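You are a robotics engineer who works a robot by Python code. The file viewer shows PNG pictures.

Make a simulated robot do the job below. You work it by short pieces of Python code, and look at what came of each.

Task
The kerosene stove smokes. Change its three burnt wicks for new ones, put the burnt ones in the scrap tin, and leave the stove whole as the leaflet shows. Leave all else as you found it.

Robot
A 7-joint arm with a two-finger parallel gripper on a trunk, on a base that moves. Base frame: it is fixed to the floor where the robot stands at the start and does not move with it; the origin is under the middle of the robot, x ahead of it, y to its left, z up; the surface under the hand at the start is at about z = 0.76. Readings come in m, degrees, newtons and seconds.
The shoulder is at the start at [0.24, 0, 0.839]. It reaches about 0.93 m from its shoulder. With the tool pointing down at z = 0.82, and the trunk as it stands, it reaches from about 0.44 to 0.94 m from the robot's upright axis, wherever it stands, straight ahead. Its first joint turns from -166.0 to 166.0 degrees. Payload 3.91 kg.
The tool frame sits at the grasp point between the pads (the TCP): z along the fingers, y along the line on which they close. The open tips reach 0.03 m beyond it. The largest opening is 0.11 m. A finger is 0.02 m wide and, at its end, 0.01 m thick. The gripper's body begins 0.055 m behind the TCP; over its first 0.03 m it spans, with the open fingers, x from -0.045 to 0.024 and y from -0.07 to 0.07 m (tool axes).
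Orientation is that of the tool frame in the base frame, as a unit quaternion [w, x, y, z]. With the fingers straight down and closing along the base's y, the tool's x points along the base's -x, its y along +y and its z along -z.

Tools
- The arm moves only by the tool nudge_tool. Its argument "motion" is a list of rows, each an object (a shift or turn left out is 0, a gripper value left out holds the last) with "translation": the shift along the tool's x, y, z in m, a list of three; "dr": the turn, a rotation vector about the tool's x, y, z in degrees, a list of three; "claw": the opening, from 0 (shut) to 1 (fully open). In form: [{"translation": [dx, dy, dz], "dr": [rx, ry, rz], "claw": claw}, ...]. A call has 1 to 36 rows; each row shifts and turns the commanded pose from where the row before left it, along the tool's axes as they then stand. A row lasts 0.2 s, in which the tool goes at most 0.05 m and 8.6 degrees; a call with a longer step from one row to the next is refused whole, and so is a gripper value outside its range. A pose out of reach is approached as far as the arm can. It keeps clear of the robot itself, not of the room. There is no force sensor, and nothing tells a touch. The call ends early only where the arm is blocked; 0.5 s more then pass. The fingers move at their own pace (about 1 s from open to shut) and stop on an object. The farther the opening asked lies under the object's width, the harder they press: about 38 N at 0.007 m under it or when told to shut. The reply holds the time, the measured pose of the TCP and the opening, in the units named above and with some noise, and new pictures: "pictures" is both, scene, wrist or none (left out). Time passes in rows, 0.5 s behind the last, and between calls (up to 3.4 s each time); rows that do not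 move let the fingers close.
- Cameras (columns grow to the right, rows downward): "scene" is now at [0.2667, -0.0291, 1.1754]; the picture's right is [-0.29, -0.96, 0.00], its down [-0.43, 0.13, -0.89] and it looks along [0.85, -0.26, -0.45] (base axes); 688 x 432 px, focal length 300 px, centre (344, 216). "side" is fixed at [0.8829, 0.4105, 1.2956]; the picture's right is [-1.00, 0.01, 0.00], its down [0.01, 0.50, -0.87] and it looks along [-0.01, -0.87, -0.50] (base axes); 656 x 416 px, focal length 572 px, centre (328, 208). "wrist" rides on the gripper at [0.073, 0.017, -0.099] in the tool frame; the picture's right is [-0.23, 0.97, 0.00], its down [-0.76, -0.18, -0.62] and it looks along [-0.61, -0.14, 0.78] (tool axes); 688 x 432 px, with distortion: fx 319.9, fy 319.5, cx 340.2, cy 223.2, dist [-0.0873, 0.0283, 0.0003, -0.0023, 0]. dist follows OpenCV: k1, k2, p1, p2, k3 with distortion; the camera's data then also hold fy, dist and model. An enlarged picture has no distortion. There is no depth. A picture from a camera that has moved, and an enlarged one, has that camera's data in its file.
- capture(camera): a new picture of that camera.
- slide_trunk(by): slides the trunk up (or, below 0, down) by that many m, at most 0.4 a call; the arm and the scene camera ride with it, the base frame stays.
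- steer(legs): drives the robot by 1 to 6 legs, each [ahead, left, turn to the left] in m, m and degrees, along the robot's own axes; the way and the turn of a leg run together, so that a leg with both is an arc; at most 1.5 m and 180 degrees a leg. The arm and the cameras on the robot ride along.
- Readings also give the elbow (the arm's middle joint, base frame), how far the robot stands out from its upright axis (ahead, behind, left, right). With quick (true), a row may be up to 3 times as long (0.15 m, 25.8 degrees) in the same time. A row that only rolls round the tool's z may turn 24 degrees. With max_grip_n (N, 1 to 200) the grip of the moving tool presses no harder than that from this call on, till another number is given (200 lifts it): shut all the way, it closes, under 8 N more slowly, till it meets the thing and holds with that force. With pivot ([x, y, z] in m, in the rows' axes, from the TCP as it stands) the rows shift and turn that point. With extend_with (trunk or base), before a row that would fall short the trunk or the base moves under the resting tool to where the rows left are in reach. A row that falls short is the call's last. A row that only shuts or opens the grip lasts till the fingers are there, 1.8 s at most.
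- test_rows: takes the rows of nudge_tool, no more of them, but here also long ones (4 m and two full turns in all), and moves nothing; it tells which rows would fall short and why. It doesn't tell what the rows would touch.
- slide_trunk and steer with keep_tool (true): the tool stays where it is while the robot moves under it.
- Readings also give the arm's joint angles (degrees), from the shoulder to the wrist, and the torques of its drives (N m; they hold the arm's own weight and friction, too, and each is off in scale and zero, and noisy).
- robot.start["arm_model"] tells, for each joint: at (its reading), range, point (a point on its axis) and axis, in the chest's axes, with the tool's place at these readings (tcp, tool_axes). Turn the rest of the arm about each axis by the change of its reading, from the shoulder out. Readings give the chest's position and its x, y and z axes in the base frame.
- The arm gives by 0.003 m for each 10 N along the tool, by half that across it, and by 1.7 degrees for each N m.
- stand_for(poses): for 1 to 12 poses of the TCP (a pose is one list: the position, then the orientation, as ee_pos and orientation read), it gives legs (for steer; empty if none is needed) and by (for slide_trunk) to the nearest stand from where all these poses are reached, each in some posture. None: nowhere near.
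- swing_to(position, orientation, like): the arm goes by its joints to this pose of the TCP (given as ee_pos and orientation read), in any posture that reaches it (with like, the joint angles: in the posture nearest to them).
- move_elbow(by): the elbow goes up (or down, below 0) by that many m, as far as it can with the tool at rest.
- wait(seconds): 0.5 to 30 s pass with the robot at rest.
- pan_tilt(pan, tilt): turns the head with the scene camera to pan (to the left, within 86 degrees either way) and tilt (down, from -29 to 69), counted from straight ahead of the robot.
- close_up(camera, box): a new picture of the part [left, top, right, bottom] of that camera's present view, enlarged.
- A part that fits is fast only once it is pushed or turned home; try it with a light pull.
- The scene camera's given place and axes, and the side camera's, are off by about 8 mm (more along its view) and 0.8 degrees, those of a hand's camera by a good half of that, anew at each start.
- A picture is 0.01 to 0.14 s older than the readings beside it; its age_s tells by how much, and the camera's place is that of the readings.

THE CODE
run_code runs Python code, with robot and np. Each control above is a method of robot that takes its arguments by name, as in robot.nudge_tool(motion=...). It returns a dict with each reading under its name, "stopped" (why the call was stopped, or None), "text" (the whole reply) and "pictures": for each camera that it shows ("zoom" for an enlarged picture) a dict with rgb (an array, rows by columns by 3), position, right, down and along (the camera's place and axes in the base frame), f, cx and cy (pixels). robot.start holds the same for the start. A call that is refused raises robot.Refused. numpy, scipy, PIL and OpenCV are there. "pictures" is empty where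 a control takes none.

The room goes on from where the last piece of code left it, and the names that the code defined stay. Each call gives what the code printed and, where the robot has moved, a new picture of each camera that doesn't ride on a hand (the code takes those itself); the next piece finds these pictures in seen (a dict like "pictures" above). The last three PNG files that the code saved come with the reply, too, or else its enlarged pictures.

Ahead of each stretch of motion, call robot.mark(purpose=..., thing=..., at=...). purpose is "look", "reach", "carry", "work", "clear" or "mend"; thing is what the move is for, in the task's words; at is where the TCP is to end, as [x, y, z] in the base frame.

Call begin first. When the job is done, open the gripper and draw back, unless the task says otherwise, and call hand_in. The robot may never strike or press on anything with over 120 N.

Request:
begin()

```text
The code runs in /workdir/runs/start0.
time_s: 0.0
ee_pos: [0.6626, -0.0724, 1.0138]
orientation: [0.0, 0.0, 1.0, 0.0]
finger_gap: 0.1098
joint angles: [63.8, 122.7, -62.2, 86.5, -55.3, 115.2, -141.0]
joint torques: [0.49, 15.74, 6.89, -4.3, 0.08, 0.07, -0.02]
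elbow: [0.3997, -0.2483, 1.0481]
trunk travel left (down, up): [-0.354, 0.329]
robot x, y, heading: [-0.0015, 0.0021, 0.1]
stands out: [0.714, 0.34, 0.34, 0.34]
chest position: [0.1406, -0.0003, 0.8381]
chest axes: [[1.0, 0.0, 0.0], [0.0, 1.0, 0.0], [0.0, 0.0, 1.0]]
head pan, tilt: [-16.7, 26.9]
at 0 s; pictures: scene, side
```

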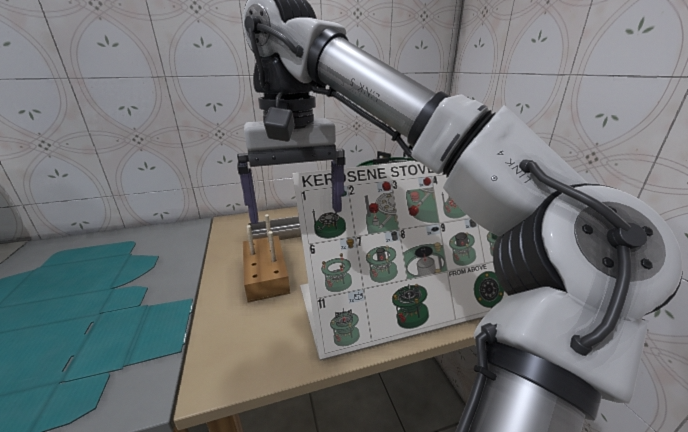

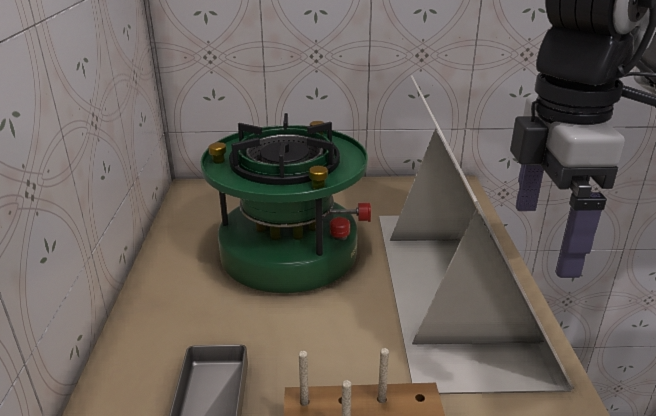

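```python
from PIL import Image
print(robot.start.keys())
print(robot.start['arm_model'])
print(robot.start['text'])
def save(p,name): Image.fromarray(p['rgb']).save(name)
r=robot.close_up(camera='scene',box=[285,150,525,370]); p=r['pictures']['zoom']; save(p,'a.png'); print({k:v for k,v in p.items() if k!='rgb'}, p['rgb'].shape)
r=robot.close_up(camera='side',box=[180,100,400,300]); p=r['pictures']['zoom']; save(p,'b.png')
r=robot.capture(camera='wrist'); p=r['pictures']['wrist']; save(p,'c.png'); print({k:v for k,v in p.items() if k!='rgb'})
```

```text
dict_keys(['stopped', 'text', 'time_s', 'ee_pos', 'orientation', 'finger_gap', 'joint angles', 'joint torques', 'elbow', 'trunk travel left (down, up)', 'robot x, y, heading', 'stands out', 'chest position', 'chest axes', 'head pan, tilt', 'pictures', 'arm_model'])
{'at': [63.78, 122.73, -62.16, 86.48, -55.27, 115.16, -140.98], 'range': [[-164.0, 164.0], [-66.0, 124.0], [-147.0, 147.0], [2.0, 147.0], [-164.0, 164.0], [-115.0, 115.0], [-172.0, 172.0]], 'point': [[0.1, 0.0, 0.1], [0.1, 0.0, 0.0], [0.1401, -0.0815, 0.0584], [0.2579, -0.2499, 0.2085], [0.3505, -0.2122, 0.2757], [0.5226, -0.0727, 0.3798], [0.5226, -0.0727, 0.3098]], 'axis': [[0.0, 0.0, -1.0], [-0.8971, -0.4419, 0.0], [0.3717, -0.7546, 0.5407], [-0.6303, 0.2225, 0.7438], [0.7032, 0.5697, 0.4254], [-0.6296, 0.7769, 0.0001], [0.0001, 0.0002, -1.0]], 'slides': [False, False, False, False, False, False, False], 'tcp': [0.5226, -0.0726, 0.1748], 'tool_axes': [[-1.0, 0.0001, -0.0001], [0.0001, 1.0, 0.0002], [0.0001, 0.0002, -1.0]]}
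time_s: 0.0
ee_pos: [0.6626, -0.0724, 1.0138]
orientation: [0.0, 0.0, 1.0, 0.0]
finger_gap: 0.1098
joint angles: [63.8, 122.7, -62.2, 86.5, -55.3, 115.2, -141.0]
joint torques: [0.49, 15.74, 6.89, -4.3, 0.08, 0.07, -0.02]
elbow: [0.3997, -0.2483, 1.0481]
trunk travel left (down, up): [-0.354, 0.329]
robot x, y, heading: [-0.0015, 0.0021, 0.1]
stands out: [0.714, 0.34, 0.34, 0.34]
chest position: [0.1406, -0.0003, 0.8381]
chest axes: [[1.0, 0.0, 0.0], [0.0, 1.0, 0.0], [0.0, 0.0, 1.0]]
head pan, tilt: [-16.7, 26.9]
{'position': array([ 0.2667, -0.0291,  1.1754]), 'right': array([-0.2882, -0.9576,  0.    ]), 'down': array([-0.4334,  0.1304, -0.8917]), 'along': array([ 0.8539, -0.257 , -0.4526]), 'f': 588.4, 'cx': 224.2, 'cy': 129.6, 'age_s': 0.042} (432, 688, 3)
{'position': array([ 0.5892, -0.0537,  1.1125]), 'right': array([0.228 , 0.9736, 0.0015]), 'down': array([ 0.7611, -0.1792,  0.6235]), 'along': array([ 0.6073, -0.141 , -0.7819]), 'f': 319.9, 'cx': 340.2, 'cy': 223.2, 'fy': 319.5, 'dist': array([-0.0873,  0.0283,  0.0003, -0.0023,  0.    ]), 'model': 'radial', 'age_s': 0.046}
at 0 s; pictures: a.png, b.png, c.png
```

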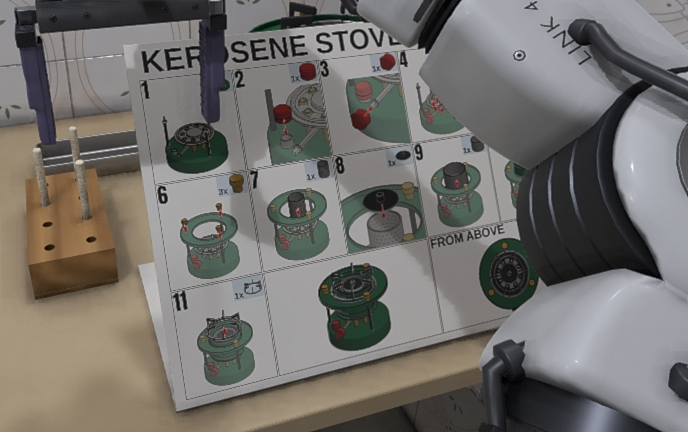

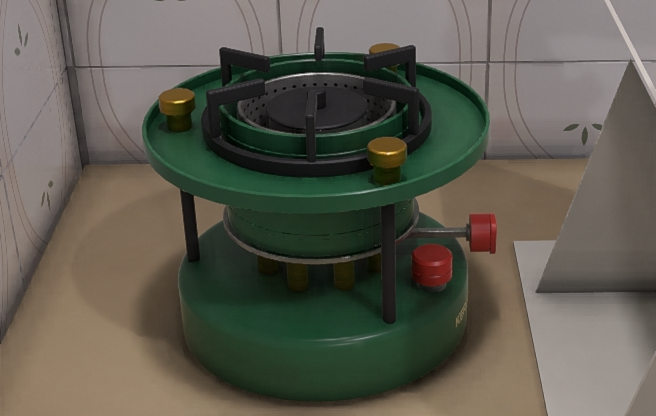

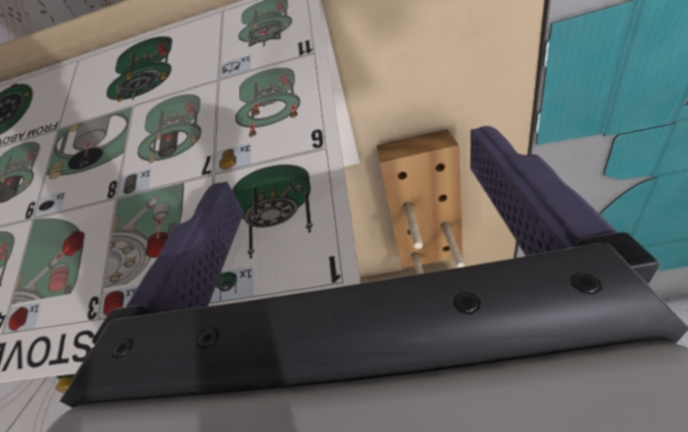

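```python
def zoom(cam,box,name):
    r=robot.close_up(camera=cam,box=box); p=r['pictures']['zoom']; save(p,name); return p
zoom('scene',[295,175,410,247],'a.png')
zoom('scene',[375,170,490,242],'b.png')
zoom('scene',[305,228,420,300],'c.png')
```

```text
at 0 s; pictures: a.png, b.png, c.png
```

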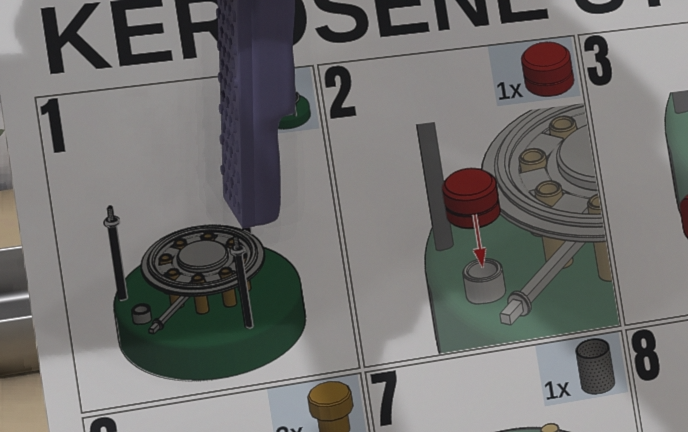

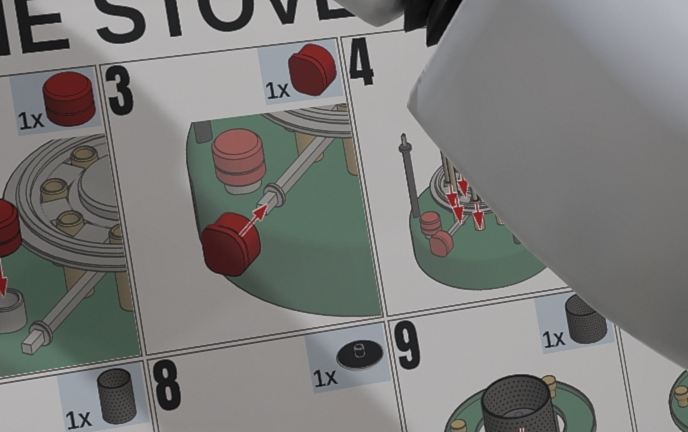

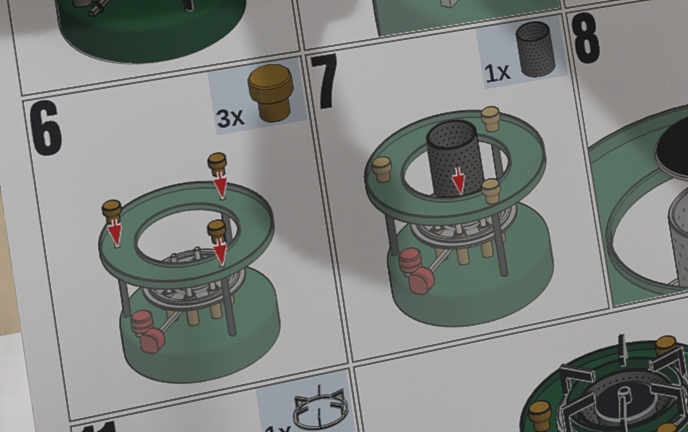

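```python
zoom('scene',[395,215,510,287],'a.png')
zoom('scene',[310,280,440,360],'b.png')
zoom('scene',[400,250,515,322],'c.png')
```

```text
at 0 s; pictures: a.png, b.png, c.png
```

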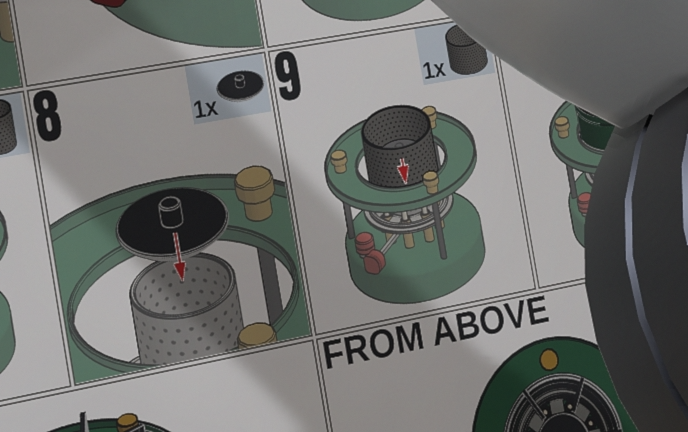

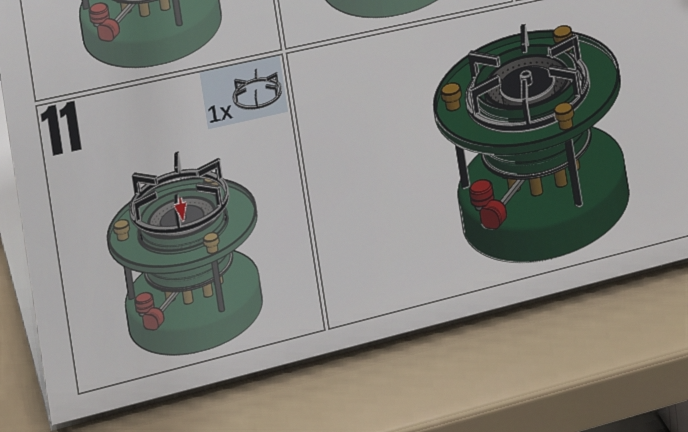

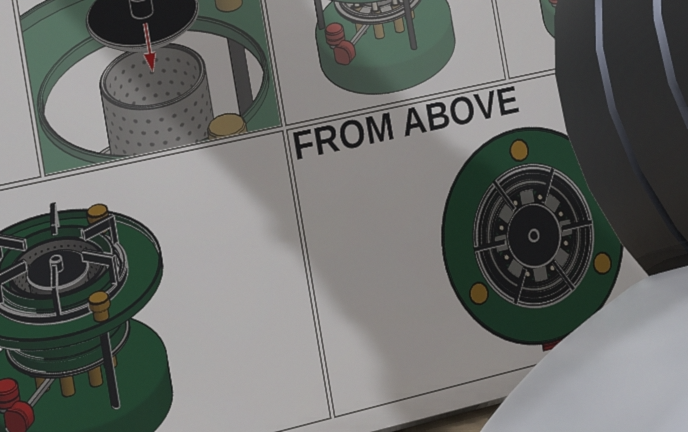

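```python
import cv2
from scipy.spatial.transform import Rotation as Rot
from scipy.optimize import least_squares
np.set_printoptions(precision=4,suppress=True)
def camR(p): return np.array([p['right'],p['down'],p['along']]).T
def ray(p,u,v):
    if 'dist' in p and p.get('dist') is not None:
        K=np.array([[p['f'],0,p['cx']],[0,p.get('fy',p['f']),p['cy']],[0,0,1]])
        x,y=cv2.undistortPoints(np.array([[[u,v]]],float),K,np.array(p['dist']))[0,0]
    else: x,y=(u-p['cx'])/p['f'],(v-p['cy'])/p.get('fy',p['f'])
    d=camR(p)@np.array([x,y,1]); return np.array(p['position']),d/np.linalg.norm(d)
def onz(p,u,v,z):
    o,d=ray(p,u,v); return o+d*(z-o[2])/d[2]
def proj(p,X):
    X=np.atleast_2d(X); c=(X-p['position'])@camR(p); x=c[:,0]/c[:,2]; y=c[:,1]/c[:,2]
    if 'dist' in p and p.get('dist') is not None:
        k1,k2,p1,p2,k3=p['dist']; r2=x*x+y*y; g=1+k1*r2+k2*r2*r2+k3*r2**3
        x,y=x*g+2*p1*x*y+p2*(r2+2*x*x), y*g+p1*(r2+2*y*y)+2*p2*x*y
    return np.c_[p['f']*x+p['cx'],p.get('fy',p['f'])*y+p['cy']]
def tri(*obs):
    A=np.zeros((3,3));b=np.zeros(3);rs=[ray(*o) for o in obs]
    for o,d in rs:
        M=np.eye(3)-np.outer(d,d);A+=M;b+=M@o
    X=np.linalg.solve(A,b)
    return X,[float(np.linalg.norm(np.cross(X-o,d))) for o,d in rs]
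S0=robot.start['pictures']['scene']; D0=robot.start['pictures']['side']; W0=p
print({k:v for k,v in D0.items() if k!='rgb'})
print('leaflet top left',tri((S0,292,171),(D0,477,210)))
print('leaflet bottom left',tri((S0,320,359),(D0,570,389)))
print('wick tops',tri((S0,249,225),(D0,347,383)),tri((S0,267,215),(D0,303,353)),tri((S0,270,232),(D0,384,351)))
for uv in [(175,178),(470,176),(65,415),(608,412),(381,217),(411,391),(188,346),(246,346)]: print(uv,onz(D0,*uv,0.76))
for uv in [(174,422),(212,217),(470,338)]: print(uv,onz(S0,*uv,0.76))
Z1=zoom('side',[195,105,380,222],'a.png')
Z2=zoom('side',[205,180,390,297],'b.png')
Z3=zoom('side',[160,290,460,416],'c.png')
```

```text
{'position': array([0.8829, 0.4105, 1.2956]), 'right': array([-0.9999,  0.0131,  0.    ]), 'down': array([ 0.0065,  0.4959, -0.8683]), 'along': array([-0.0113, -0.8683, -0.496 ]), 'f': 571.5, 'cx': 328.0, 'cy': 208.0, 'age_s': 0.067}
leaflet top left (array([ 0.7305, -0.0793,  1.0183]), [0.005177125337772247, 0.005177125337772356])
leaflet bottom left (array([ 0.5824, -0.0831,  0.7593]), [0.0023323930031448814, 0.0023323930031448744])
wick tops (array([0.8599, 0.005 , 0.868 ]), [0.002844691964408501, 0.002844691964408586]) (array([ 0.9037, -0.0362,  0.8663]), [0.0010559622859752365, 0.0010559622859750543]) (array([ 0.8187, -0.0365,  0.8681]), [0.0013236025823661146, 0.0013236025823663592])
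(175, 178) [ 1.1874 -0.6571  0.76  ]
(470, 176) [ 0.5715 -0.6584  0.76  ]
(65, 415) [ 1.1811 -0.0486  0.76  ]
(608, 412) [ 0.5514 -0.0446  0.76  ]
(381, 217) [ 0.7737 -0.4925  0.76  ]
(411, 391) [ 0.776  -0.0791  0.76  ]
(188, 346) [ 1.0614 -0.1601  0.76  ]
(246, 346) [ 0.9844 -0.1591  0.76  ]
(174, 422) [0.5472 0.1174 0.76  ]
(212, 217) [1.1597 0.1215 0.76  ]
(470, 338) [ 0.55  -0.338  0.76 ]
at 0 s; pictures: a.png, b.png, c.png
```

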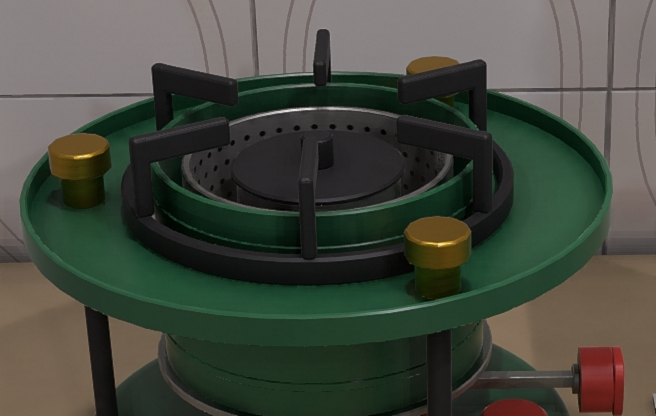

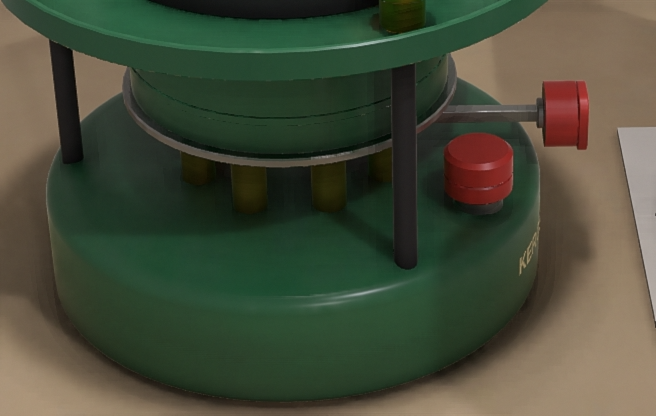

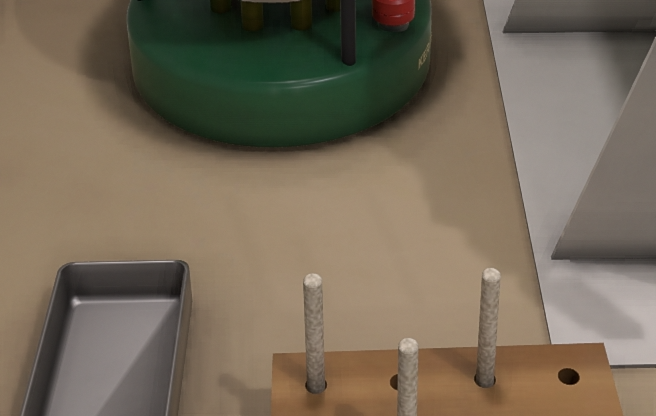

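```python
def circ(c,r,z,n=360):
    a=np.linspace(0,2*np.pi,n,endpoint=False); return np.c_[c[0]+r*np.cos(a),c[1]+r*np.sin(a),np.full(n,z)]
def fitc(p,pts,z):
    P=np.array([onz(p,u,v,z)[:2] for u,v in pts])
    s=least_squares(lambda x:np.linalg.norm(P-x[:2],axis=1)-x[2],[*P.mean(0),0.05]); return s.x,np.abs(s.fun).max()
print('tank',fitc(Z2,[(290,402),(150,377),(430,372),(72,325),(520,302),(210,395),(370,393)],0.76))
for z in [0.92,0.93,0.94,0.95,0.96]:
    print(z,'plate',fitc(Z1,[(21,200),(612,185),(322,71),(310,318),(100,283),(540,272),(100,118),(540,112)],z))
from PIL import ImageDraw
def big(p,name,s=2,marks=None,box=None):
    im=Image.fromarray(p['rgb']); 
    if box is None: box=(0,0,im.width,im.height)
    im=im.crop(box).resize((int((box[2]-box[0])*s),int((box[3]-box[1])*s)),Image.BICUBIC)
    d=ImageDraw.Draw(im)
    for X,col in (marks or []):
        for u,v in proj(p,X):
            u=(u-box[0]+.5)*s;v=(v-box[1]+.5)*s; d.ellipse([u-1,v-1,u+1,v+1],fill=col)
    im.save(name)
Z4=zoom('side',[230,110,340,180],'z.png'); big(Z4,'a.png',2)
Z5=zoom('scene',[335,135,425,192],'b.png')
Z6=zoom('scene',[215,195,335,305],'c.png')
```

```text
tank (array([ 0.9386, -0.3822,  0.1113]), np.float64(0.0009716377201425541))
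0.92 plate (array([ 0.9402, -0.4148,  0.1298]), np.float64(0.0023898033734083557))
0.93 plate (array([ 0.9386, -0.3928,  0.1264]), np.float64(0.0023261770851393526))
0.94 plate (array([ 0.9371, -0.3708,  0.1229]), np.float64(0.002262550797568555))
0.95 plate (array([ 0.9356, -0.3488,  0.1195]), np.float64(0.0021989245102560784))
0.96 plate (array([ 0.9341, -0.3269,  0.116 ]), np.float64(0.002135298222256679))
at 0 s; pictures: a.png, b.png, c.png
```

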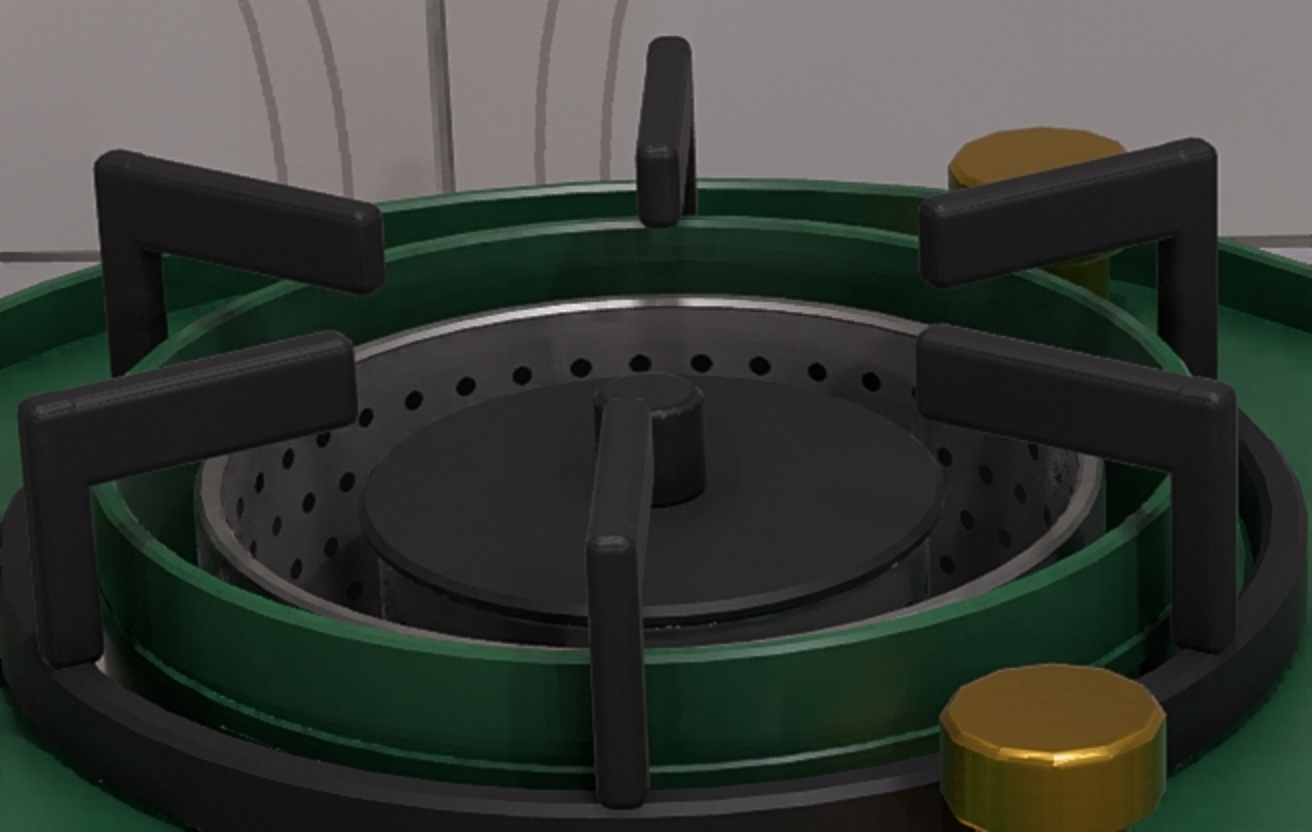

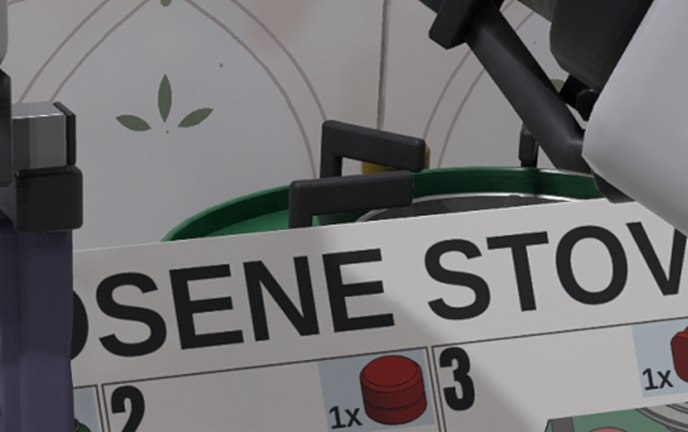

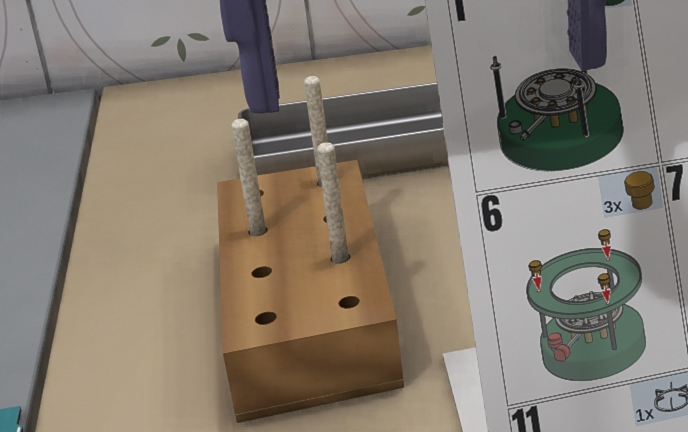

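```python
C=np.array([0.938,-0.382])
def fitzr(p,pts,C=C,z0=0.93,sc=1):
    def f(x):
        P=np.array([onz(p,u/sc,v/sc,x[0])[:2] for u,v in pts]); return np.linalg.norm(P-[x[2],C[1]],axis=1)-x[1]
    s=least_squares(f,[z0,0.05,C[0]]); return s.x,np.abs(s.fun).max().round(4)
print('casing top',fitzr(Z4,[(88,490),(660,216),(620,665),(200,595),(1080,582),(1100,310),(250,305)],sc=2))
print('outer sleeve',fitzr(Z4,[(195,490),(660,295),(1105,470),(400,330),(1040,570),(260,595)],sc=2))
print('lid',fitzr(Z4,[(360,510),(942,495),(660,375),(650,610)],sc=2))
print('knob top',fitzr(Z4,[(594,395),(704,393),(650,372),(650,417)],sc=2))
print('trivet ring top outer',fitzr(Z1,[(122,180),(513,172),(310,262),(180,235),(480,220)]))
print('trivet arm outer tops',fitzr(Z4,[(113,155),(668,40),(1200,143),(1222,386),(610,542),(35,403)],sc=2))
print('trivet arm inner tops',fitzr(Z4,[(372,207),(658,150),(930,200),(925,330),(628,400),(345,335)],sc=2))
print('nut tops',fitzr(Z1,[(79,143),(438,228),(433,65)]))
print('burner tray',fitzr(Z2,[(123,90),(457,80),(290,165),(180,148),(380,148)],z0=0.86))
print('tank top',fitzr(Z2,[(72,160),(405,264),(60,175)],z0=0.82))
for uv in [(113,155),(668,40),(1200,143),(1222,386),(610,542),(35,403)]:
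    P=onz(Z4,uv[0]/2,uv[1]/2,0.965); print(P, np.degrees(np.arctan2(P[1]-C[1],P[0]-C[0])))
for uv in [(79,143),(438,228),(433,65)]:
    P=onz(Z1,*uv,0.95); print('nut',P, np.degrees(np.arctan2(P[1]-C[1],P[0]-C[0])))
print('leaflet far top',[onz(D0,412,76,z) for z in (1.01,1.018)])
print('tin',[onz(D0,188,346,z) for z in (0.78,0.79,0.80)],[onz(D0,246,346,z) for z in (0.78,0.79,0.80)], onz(Z6,240,110,0.79),onz(Z6,250,158,0.79))
print('block',[onz(Z6,*uv,0.815) for uv in [(218,181),(358,161),(395,322),(223,354)]],onz(Z6,237,421,0.76),onz(Z6,404,385,0.76))
```

```text
casing top (array([0.9504, 0.0702, 0.9381]), np.float64(0.0018))
outer sleeve (array([0.9447, 0.058 , 0.9382]), np.float64(0.0008))
lid (array([0.9423, 0.0367, 0.938 ]), np.float64(0.0003))
knob top (array([0.9552, 0.007 , 0.9379]), np.float64(0.0001))
trivet ring top outer (array([0.9384, 0.0826, 0.9371]), np.float64(0.0026))
trivet arm outer tops (array([0.9721, 0.0814, 0.938 ]), np.float64(0.0006))
trivet arm inner tops (array([0.9722, 0.0411, 0.9378]), np.float64(0.0007))
nut tops (array([0.953 , 0.0997, 0.9386]), np.float64(0.0))
burner tray (array([0.8548, 0.0743, 0.9378]), np.float64(0.0006))
tank top (array([0.7935, 0.0921, 0.9584]), np.float64(0.0))
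[ 1.0116 -0.4401  0.965 ] -38.28016569733976
[ 0.9402 -0.4825  0.965 ] -88.72735974517906
[ 0.8674 -0.4426  0.965 ] -139.36481014823957
[ 0.8661 -0.3609  0.965 ] 163.65604863224524
[ 0.9386 -0.3159  0.965 ] 89.51732066186638
[ 1.0111 -0.3576  0.965 ] 18.46569446455355
nut [ 1.0397 -0.388   0.95  ] -3.3494448312493885
nut [ 0.8867 -0.3031  0.95  ] 123.02120640171603
nut [ 0.8893 -0.4765  0.95  ] -117.28145088714348
leaflet far top [array([ 0.7285, -0.5377,  1.01  ]), array([ 0.7328, -0.5112,  1.018 ])]
tin [array([ 1.0548, -0.1388,  0.78  ]), array([ 1.0514, -0.1281,  0.79  ]), array([ 1.0481, -0.1175,  0.8   ])] [array([ 0.9806, -0.1378,  0.78  ]), array([ 0.9787, -0.1272,  0.79  ]), array([ 0.9768, -0.1165,  0.8   ])] [1.0283 0.0126 0.79  ] [0.9588 0.0075 0.79  ]
block [array([0.8921, 0.0235, 0.815 ]), array([ 0.8916, -0.0567,  0.815 ]), array([ 0.7325, -0.0583,  0.815 ]), array([0.732 , 0.0213, 0.815 ])] [0.7481 0.0225 0.76  ] [ 0.7506 -0.0606  0.76  ]
at 0 s; pictures: none, as the robot has not moved
```

```python
robot.mark(purpose='reach',thing='pan support of the stove',at=[0.938,-0.382,1.10])
r=robot.slide_trunk(by=0.30); print(r['text'])
S1=robot.capture(camera='scene')['pictures']['scene']
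W1=robot.capture(camera='wrist')['pictures']['wrist']; R1=r
save(W1,'a.png')
print(proj(S1,[[0.73,-0.08,1.018],[0.73,-0.5,1.018],[0.58,-0.5,0.76],[0.938,-0.382,0.95]]))
```

```text
time_s: 4.1
ee_pos: [0.6629, -0.0735, 1.313]
orientation: [0.0, 0.0, 1.0, 0.0]
finger_gap: 0.1098
joint angles: [63.8, 122.6, -62.1, 86.7, -55.4, 115.1, -140.9]
joint torques: [0.27, 16.25, 7.47, -4.79, 0.18, 0.16, -0.02]
elbow: [0.398, -0.2529, 1.3452]
trunk travel left (down, up): [-0.654, 0.029]
robot x, y, heading: [-0.0015, 0.0021, 0.1]
stands out: [0.714, 0.34, 0.34, 0.34]
chest position: [0.1397, -0.0002, 1.139]
chest axes: [[1.0, 0.0, -0.0001], [0.0, 1.0, 0.0], [0.0001, 0.0, 1.0]]
head pan, tilt: [-16.7, 26.9]
[[302.762  313.8266]
 [475.4254 276.5646]
 [495.6856 401.625 ]
 [392.0145 259.9084]]
at 4 s; pictures: scene, side, a.png
```

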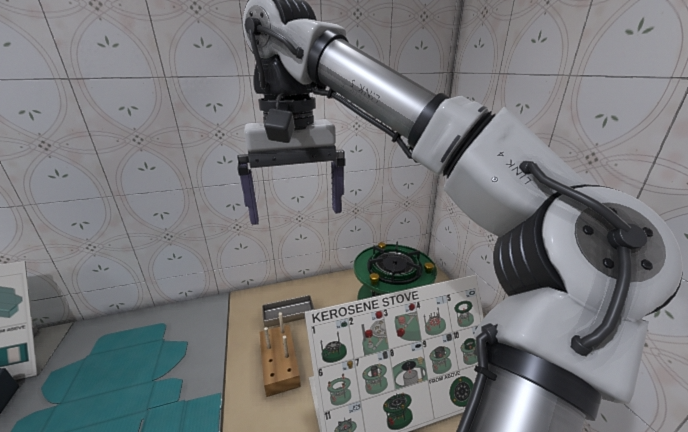

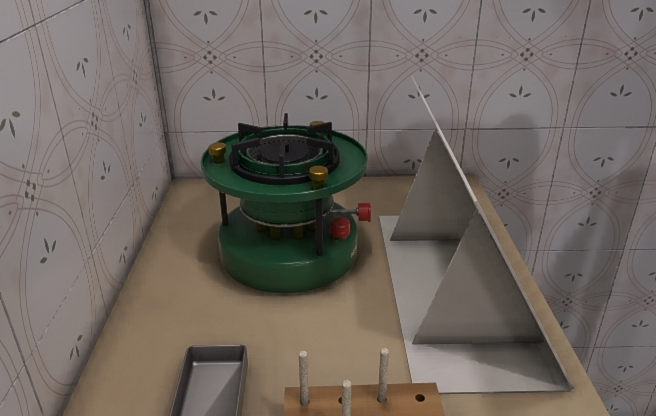

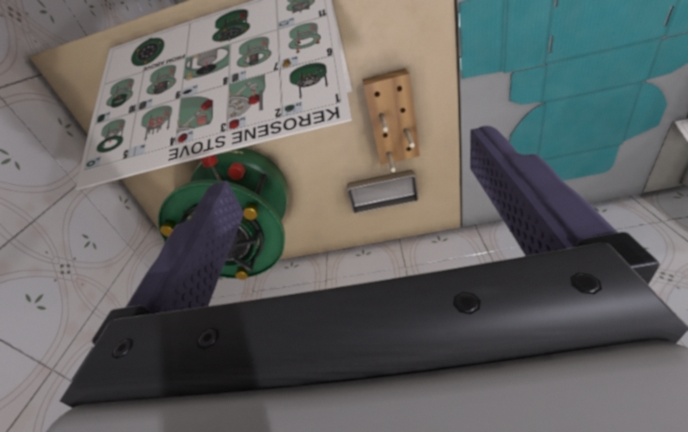

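```python
Z7=zoom('scene',[405,280,495,375],'z.png'); big(Z7,'a.png',2)
Z8=zoom('scene',[345,235,445,300],'z.png'); big(Z8,'b.png',2)
Z9=zoom('scene',[230,140,360,230],'z.png'); big(Z9,'c.png',2)
```

```text
at 4 s; pictures: b.png, z.png, c.png
```

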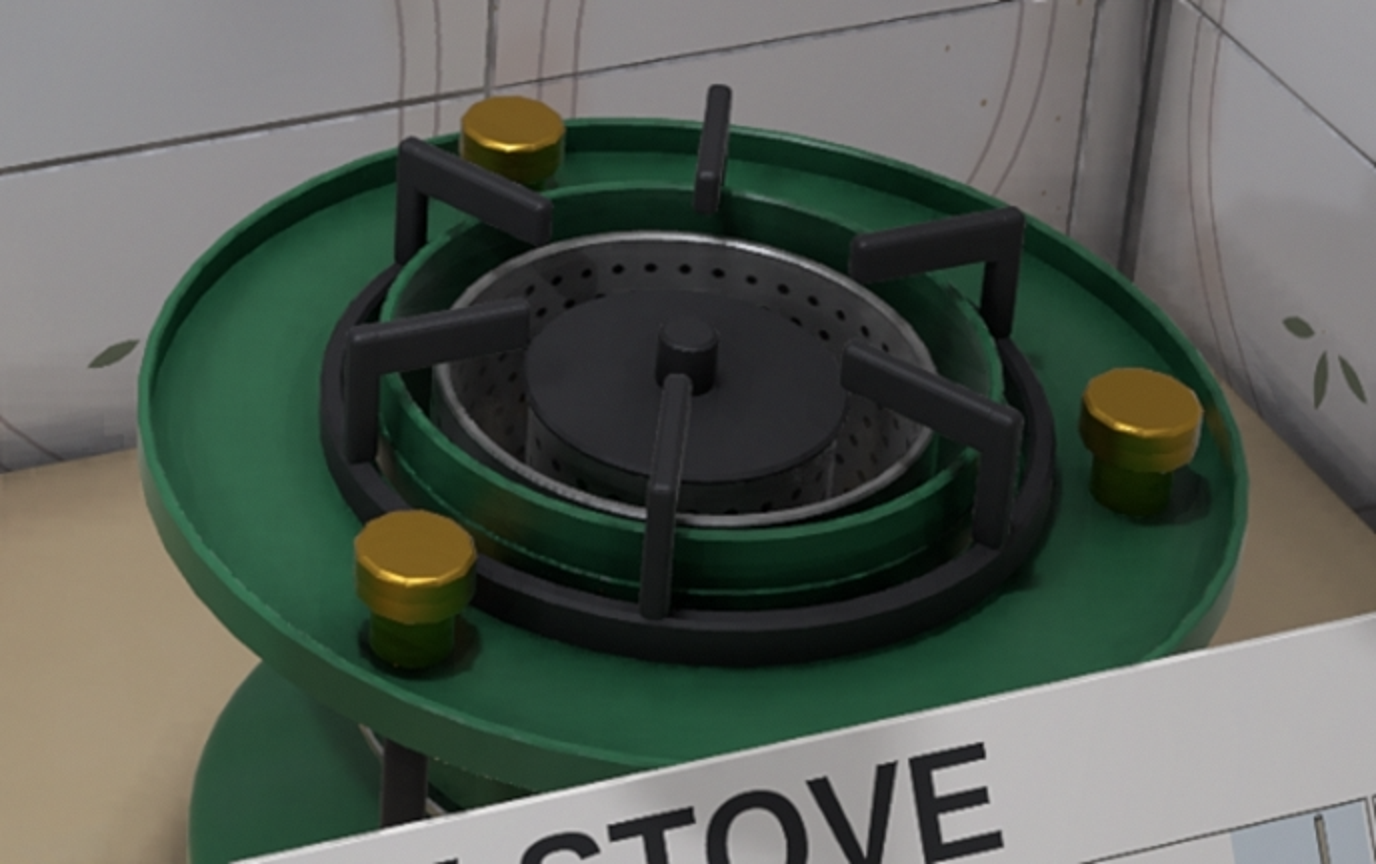

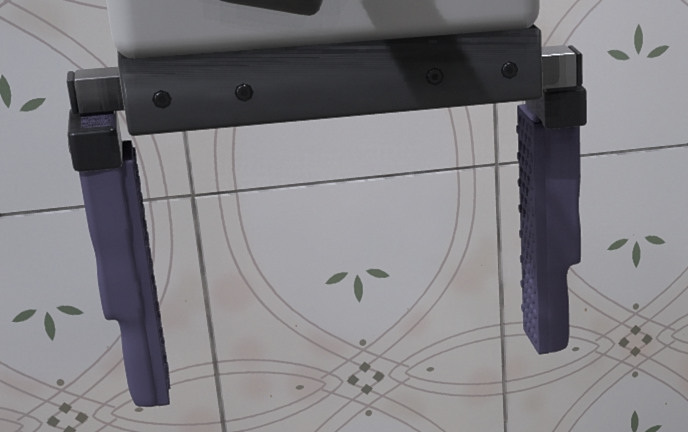

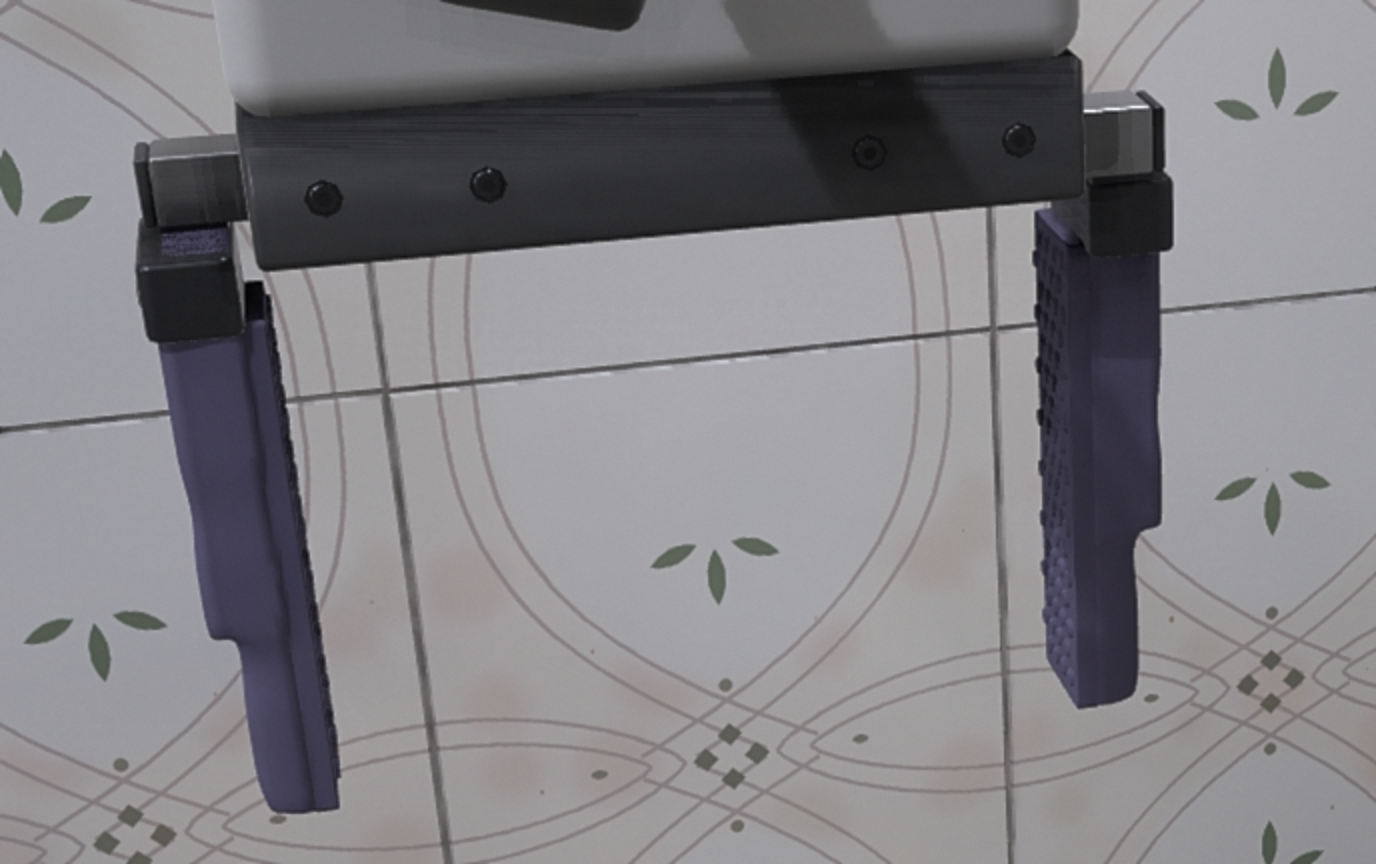

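```python
def zoom(cam,box,name=None,s=1):
    p=robot.close_up(camera=cam,box=[float(b) for b in box])['pictures']['zoom']
    if name: big(p,name,s)
    return p
big(Z7,'a.png',2)
Z10=zoom('wrist',[70,60,230,190],'b.png',2)
Z11=zoom('wrist',[335,55,440,225],'c.png',2)
```

```text
at 4 s; pictures: a.png, b.png, c.png
```

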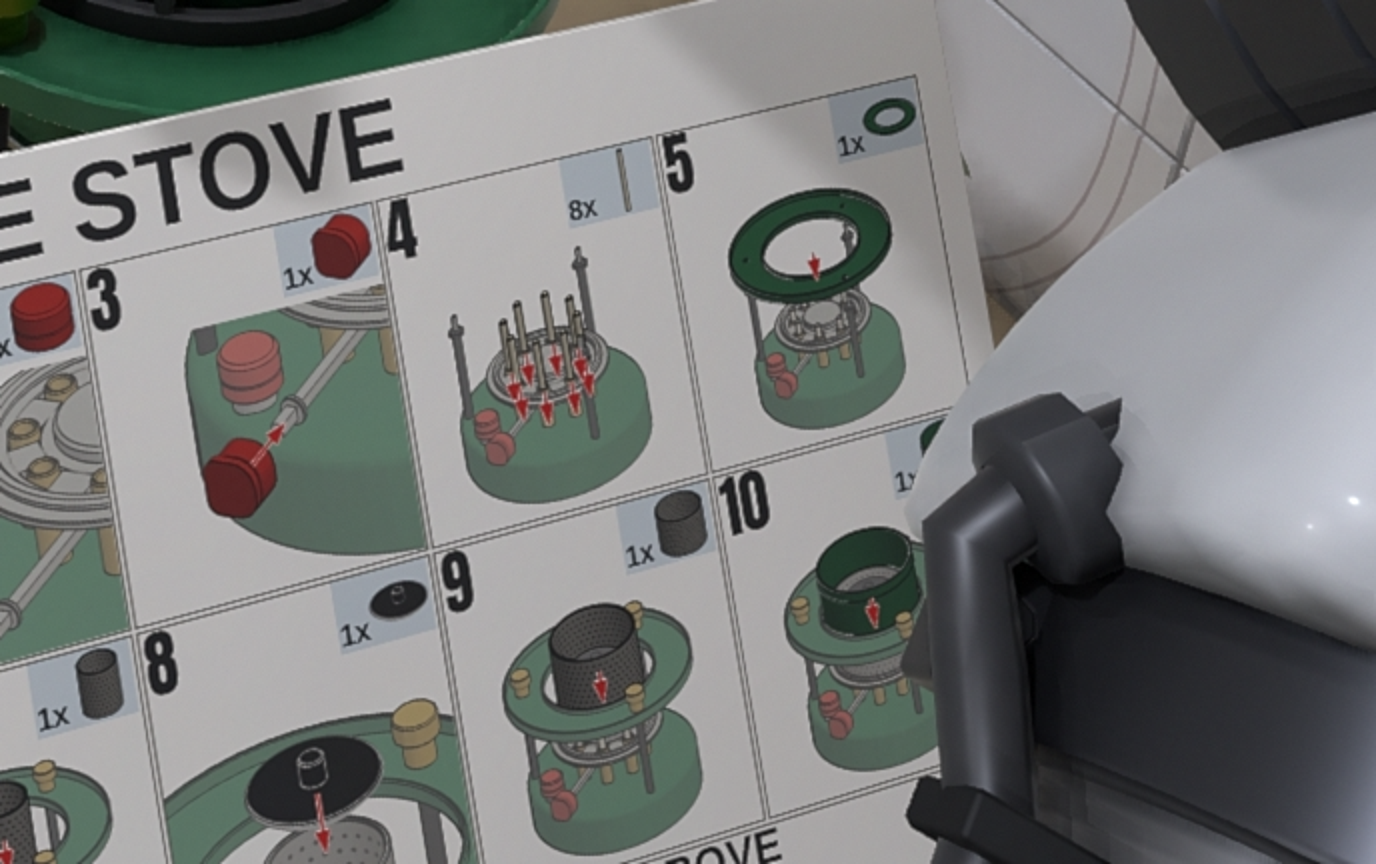

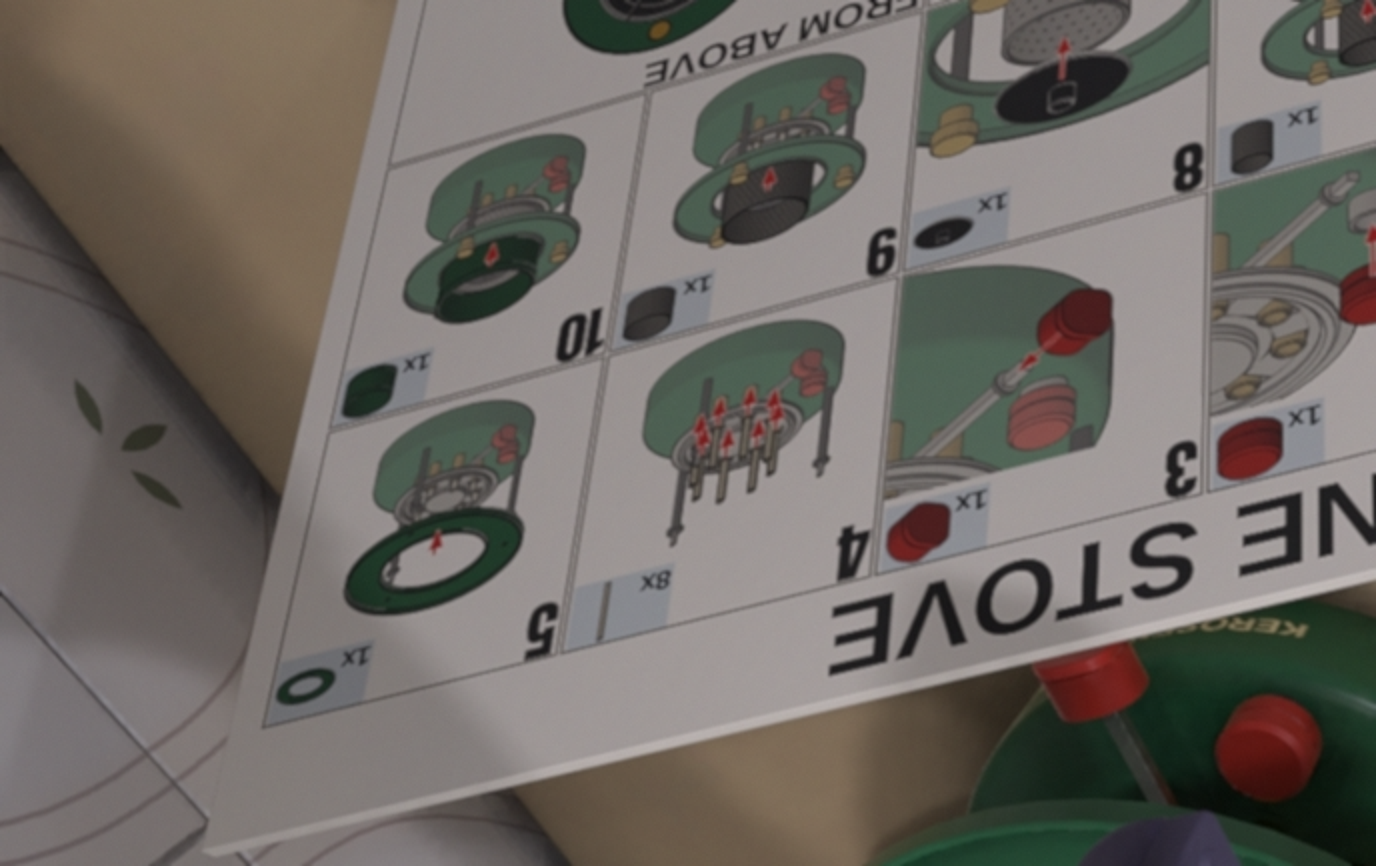

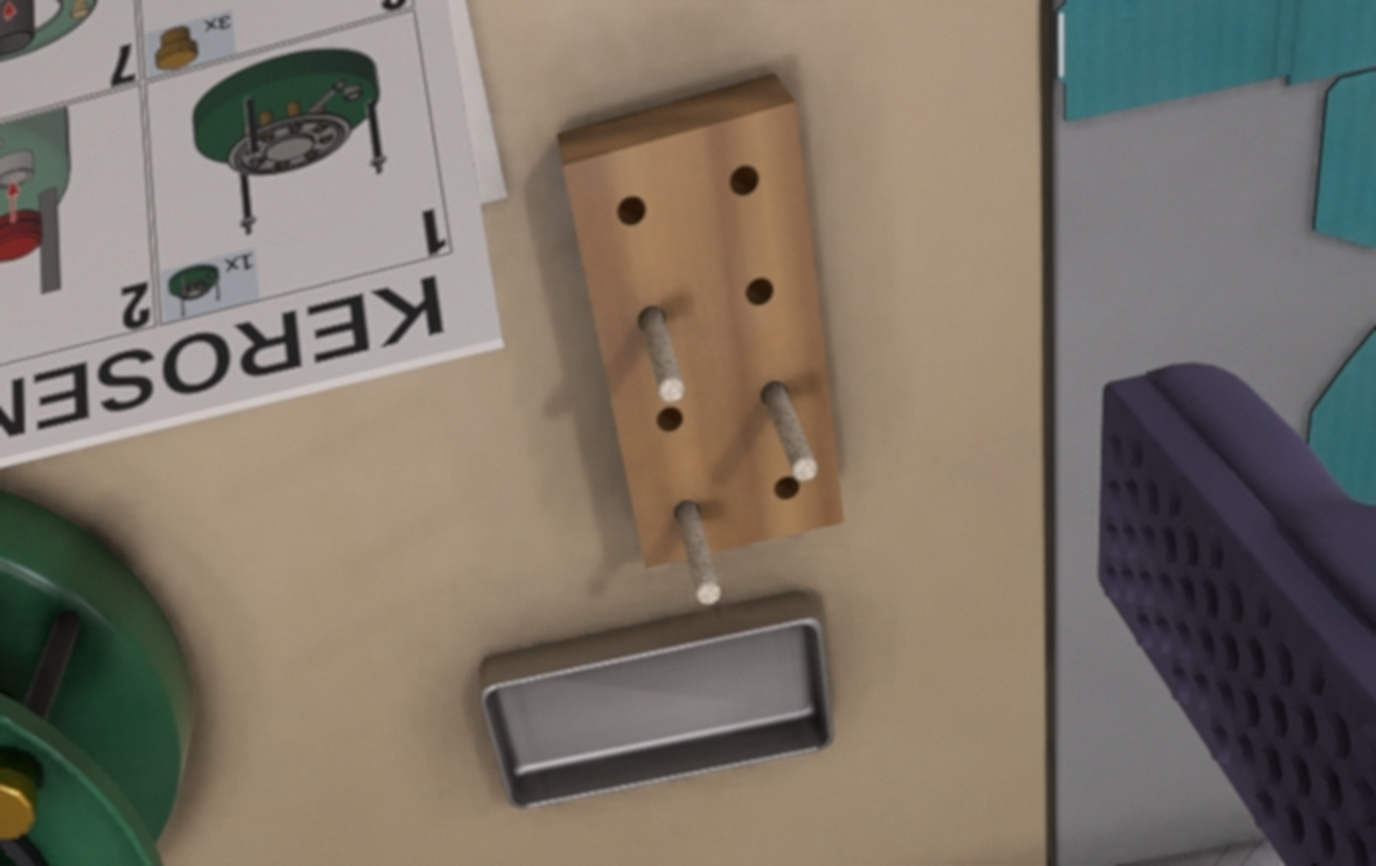

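```python
r=robot.steer(legs=[[0.17,-0.18,0]]); print(r['text'])
r=robot.pan_tilt(pan=3,tilt=48); print(r['text'])
R2=r
W2=robot.capture(camera='wrist')['pictures']['wrist']; big(W2,'a.png',2)
```

```text
time_s: 6.5
ee_pos: [0.8334, -0.2569, 1.3139]
orientation: [0.0, 0.002, 1.0, 0.0]
finger_gap: 0.1098
joint angles: [63.8, 122.6, -62.1, 86.6, -55.3, 115.2, -140.9]
joint torques: [0.16, 15.86, 6.98, -4.97, 0.08, 0.12, 0.0]
elbow: [0.5668, -0.4348, 1.3464]
trunk travel left (down, up): [-0.654, 0.028]
robot x, y, heading: [0.1699, -0.1822, -0.4]
stands out: [0.714, 0.34, 0.34, 0.34]
chest position: [0.3106, -0.1828, 1.1388]
chest axes: [[1.0, -0.0033, -0.0002], [0.0033, 1.0, 0.0002], [0.0002, -0.0002, 1.0]]
head pan, tilt: [-16.7, 26.9]
time_s: 7.7
ee_pos: [0.8334, -0.257, 1.3142]
orientation: [0.0, 0.002, 1.0, 0.0]
finger_gap: 0.1098
joint angles: [63.8, 122.6, -62.1, 86.6, -55.3, 115.2, -140.9]
joint torques: [0.47, 15.84, 6.81, -4.45, 0.07, 0.11, 0.01]
elbow: [0.5659, -0.4334, 1.3465]
trunk travel left (down, up): [-0.654, 0.028]
robot x, y, heading: [0.1701, -0.1825, -0.4]
stands out: [0.714, 0.34, 0.34, 0.34]
chest position: [0.3106, -0.1829, 1.1389]
chest axes: [[1.0, -0.0032, 0.0], [0.0032, 1.0, 0.0], [0.0, 0.0, 1.0]]
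head pan, tilt: [3.1, 48.1]
at 8 s; pictures: scene, side, a.png
```

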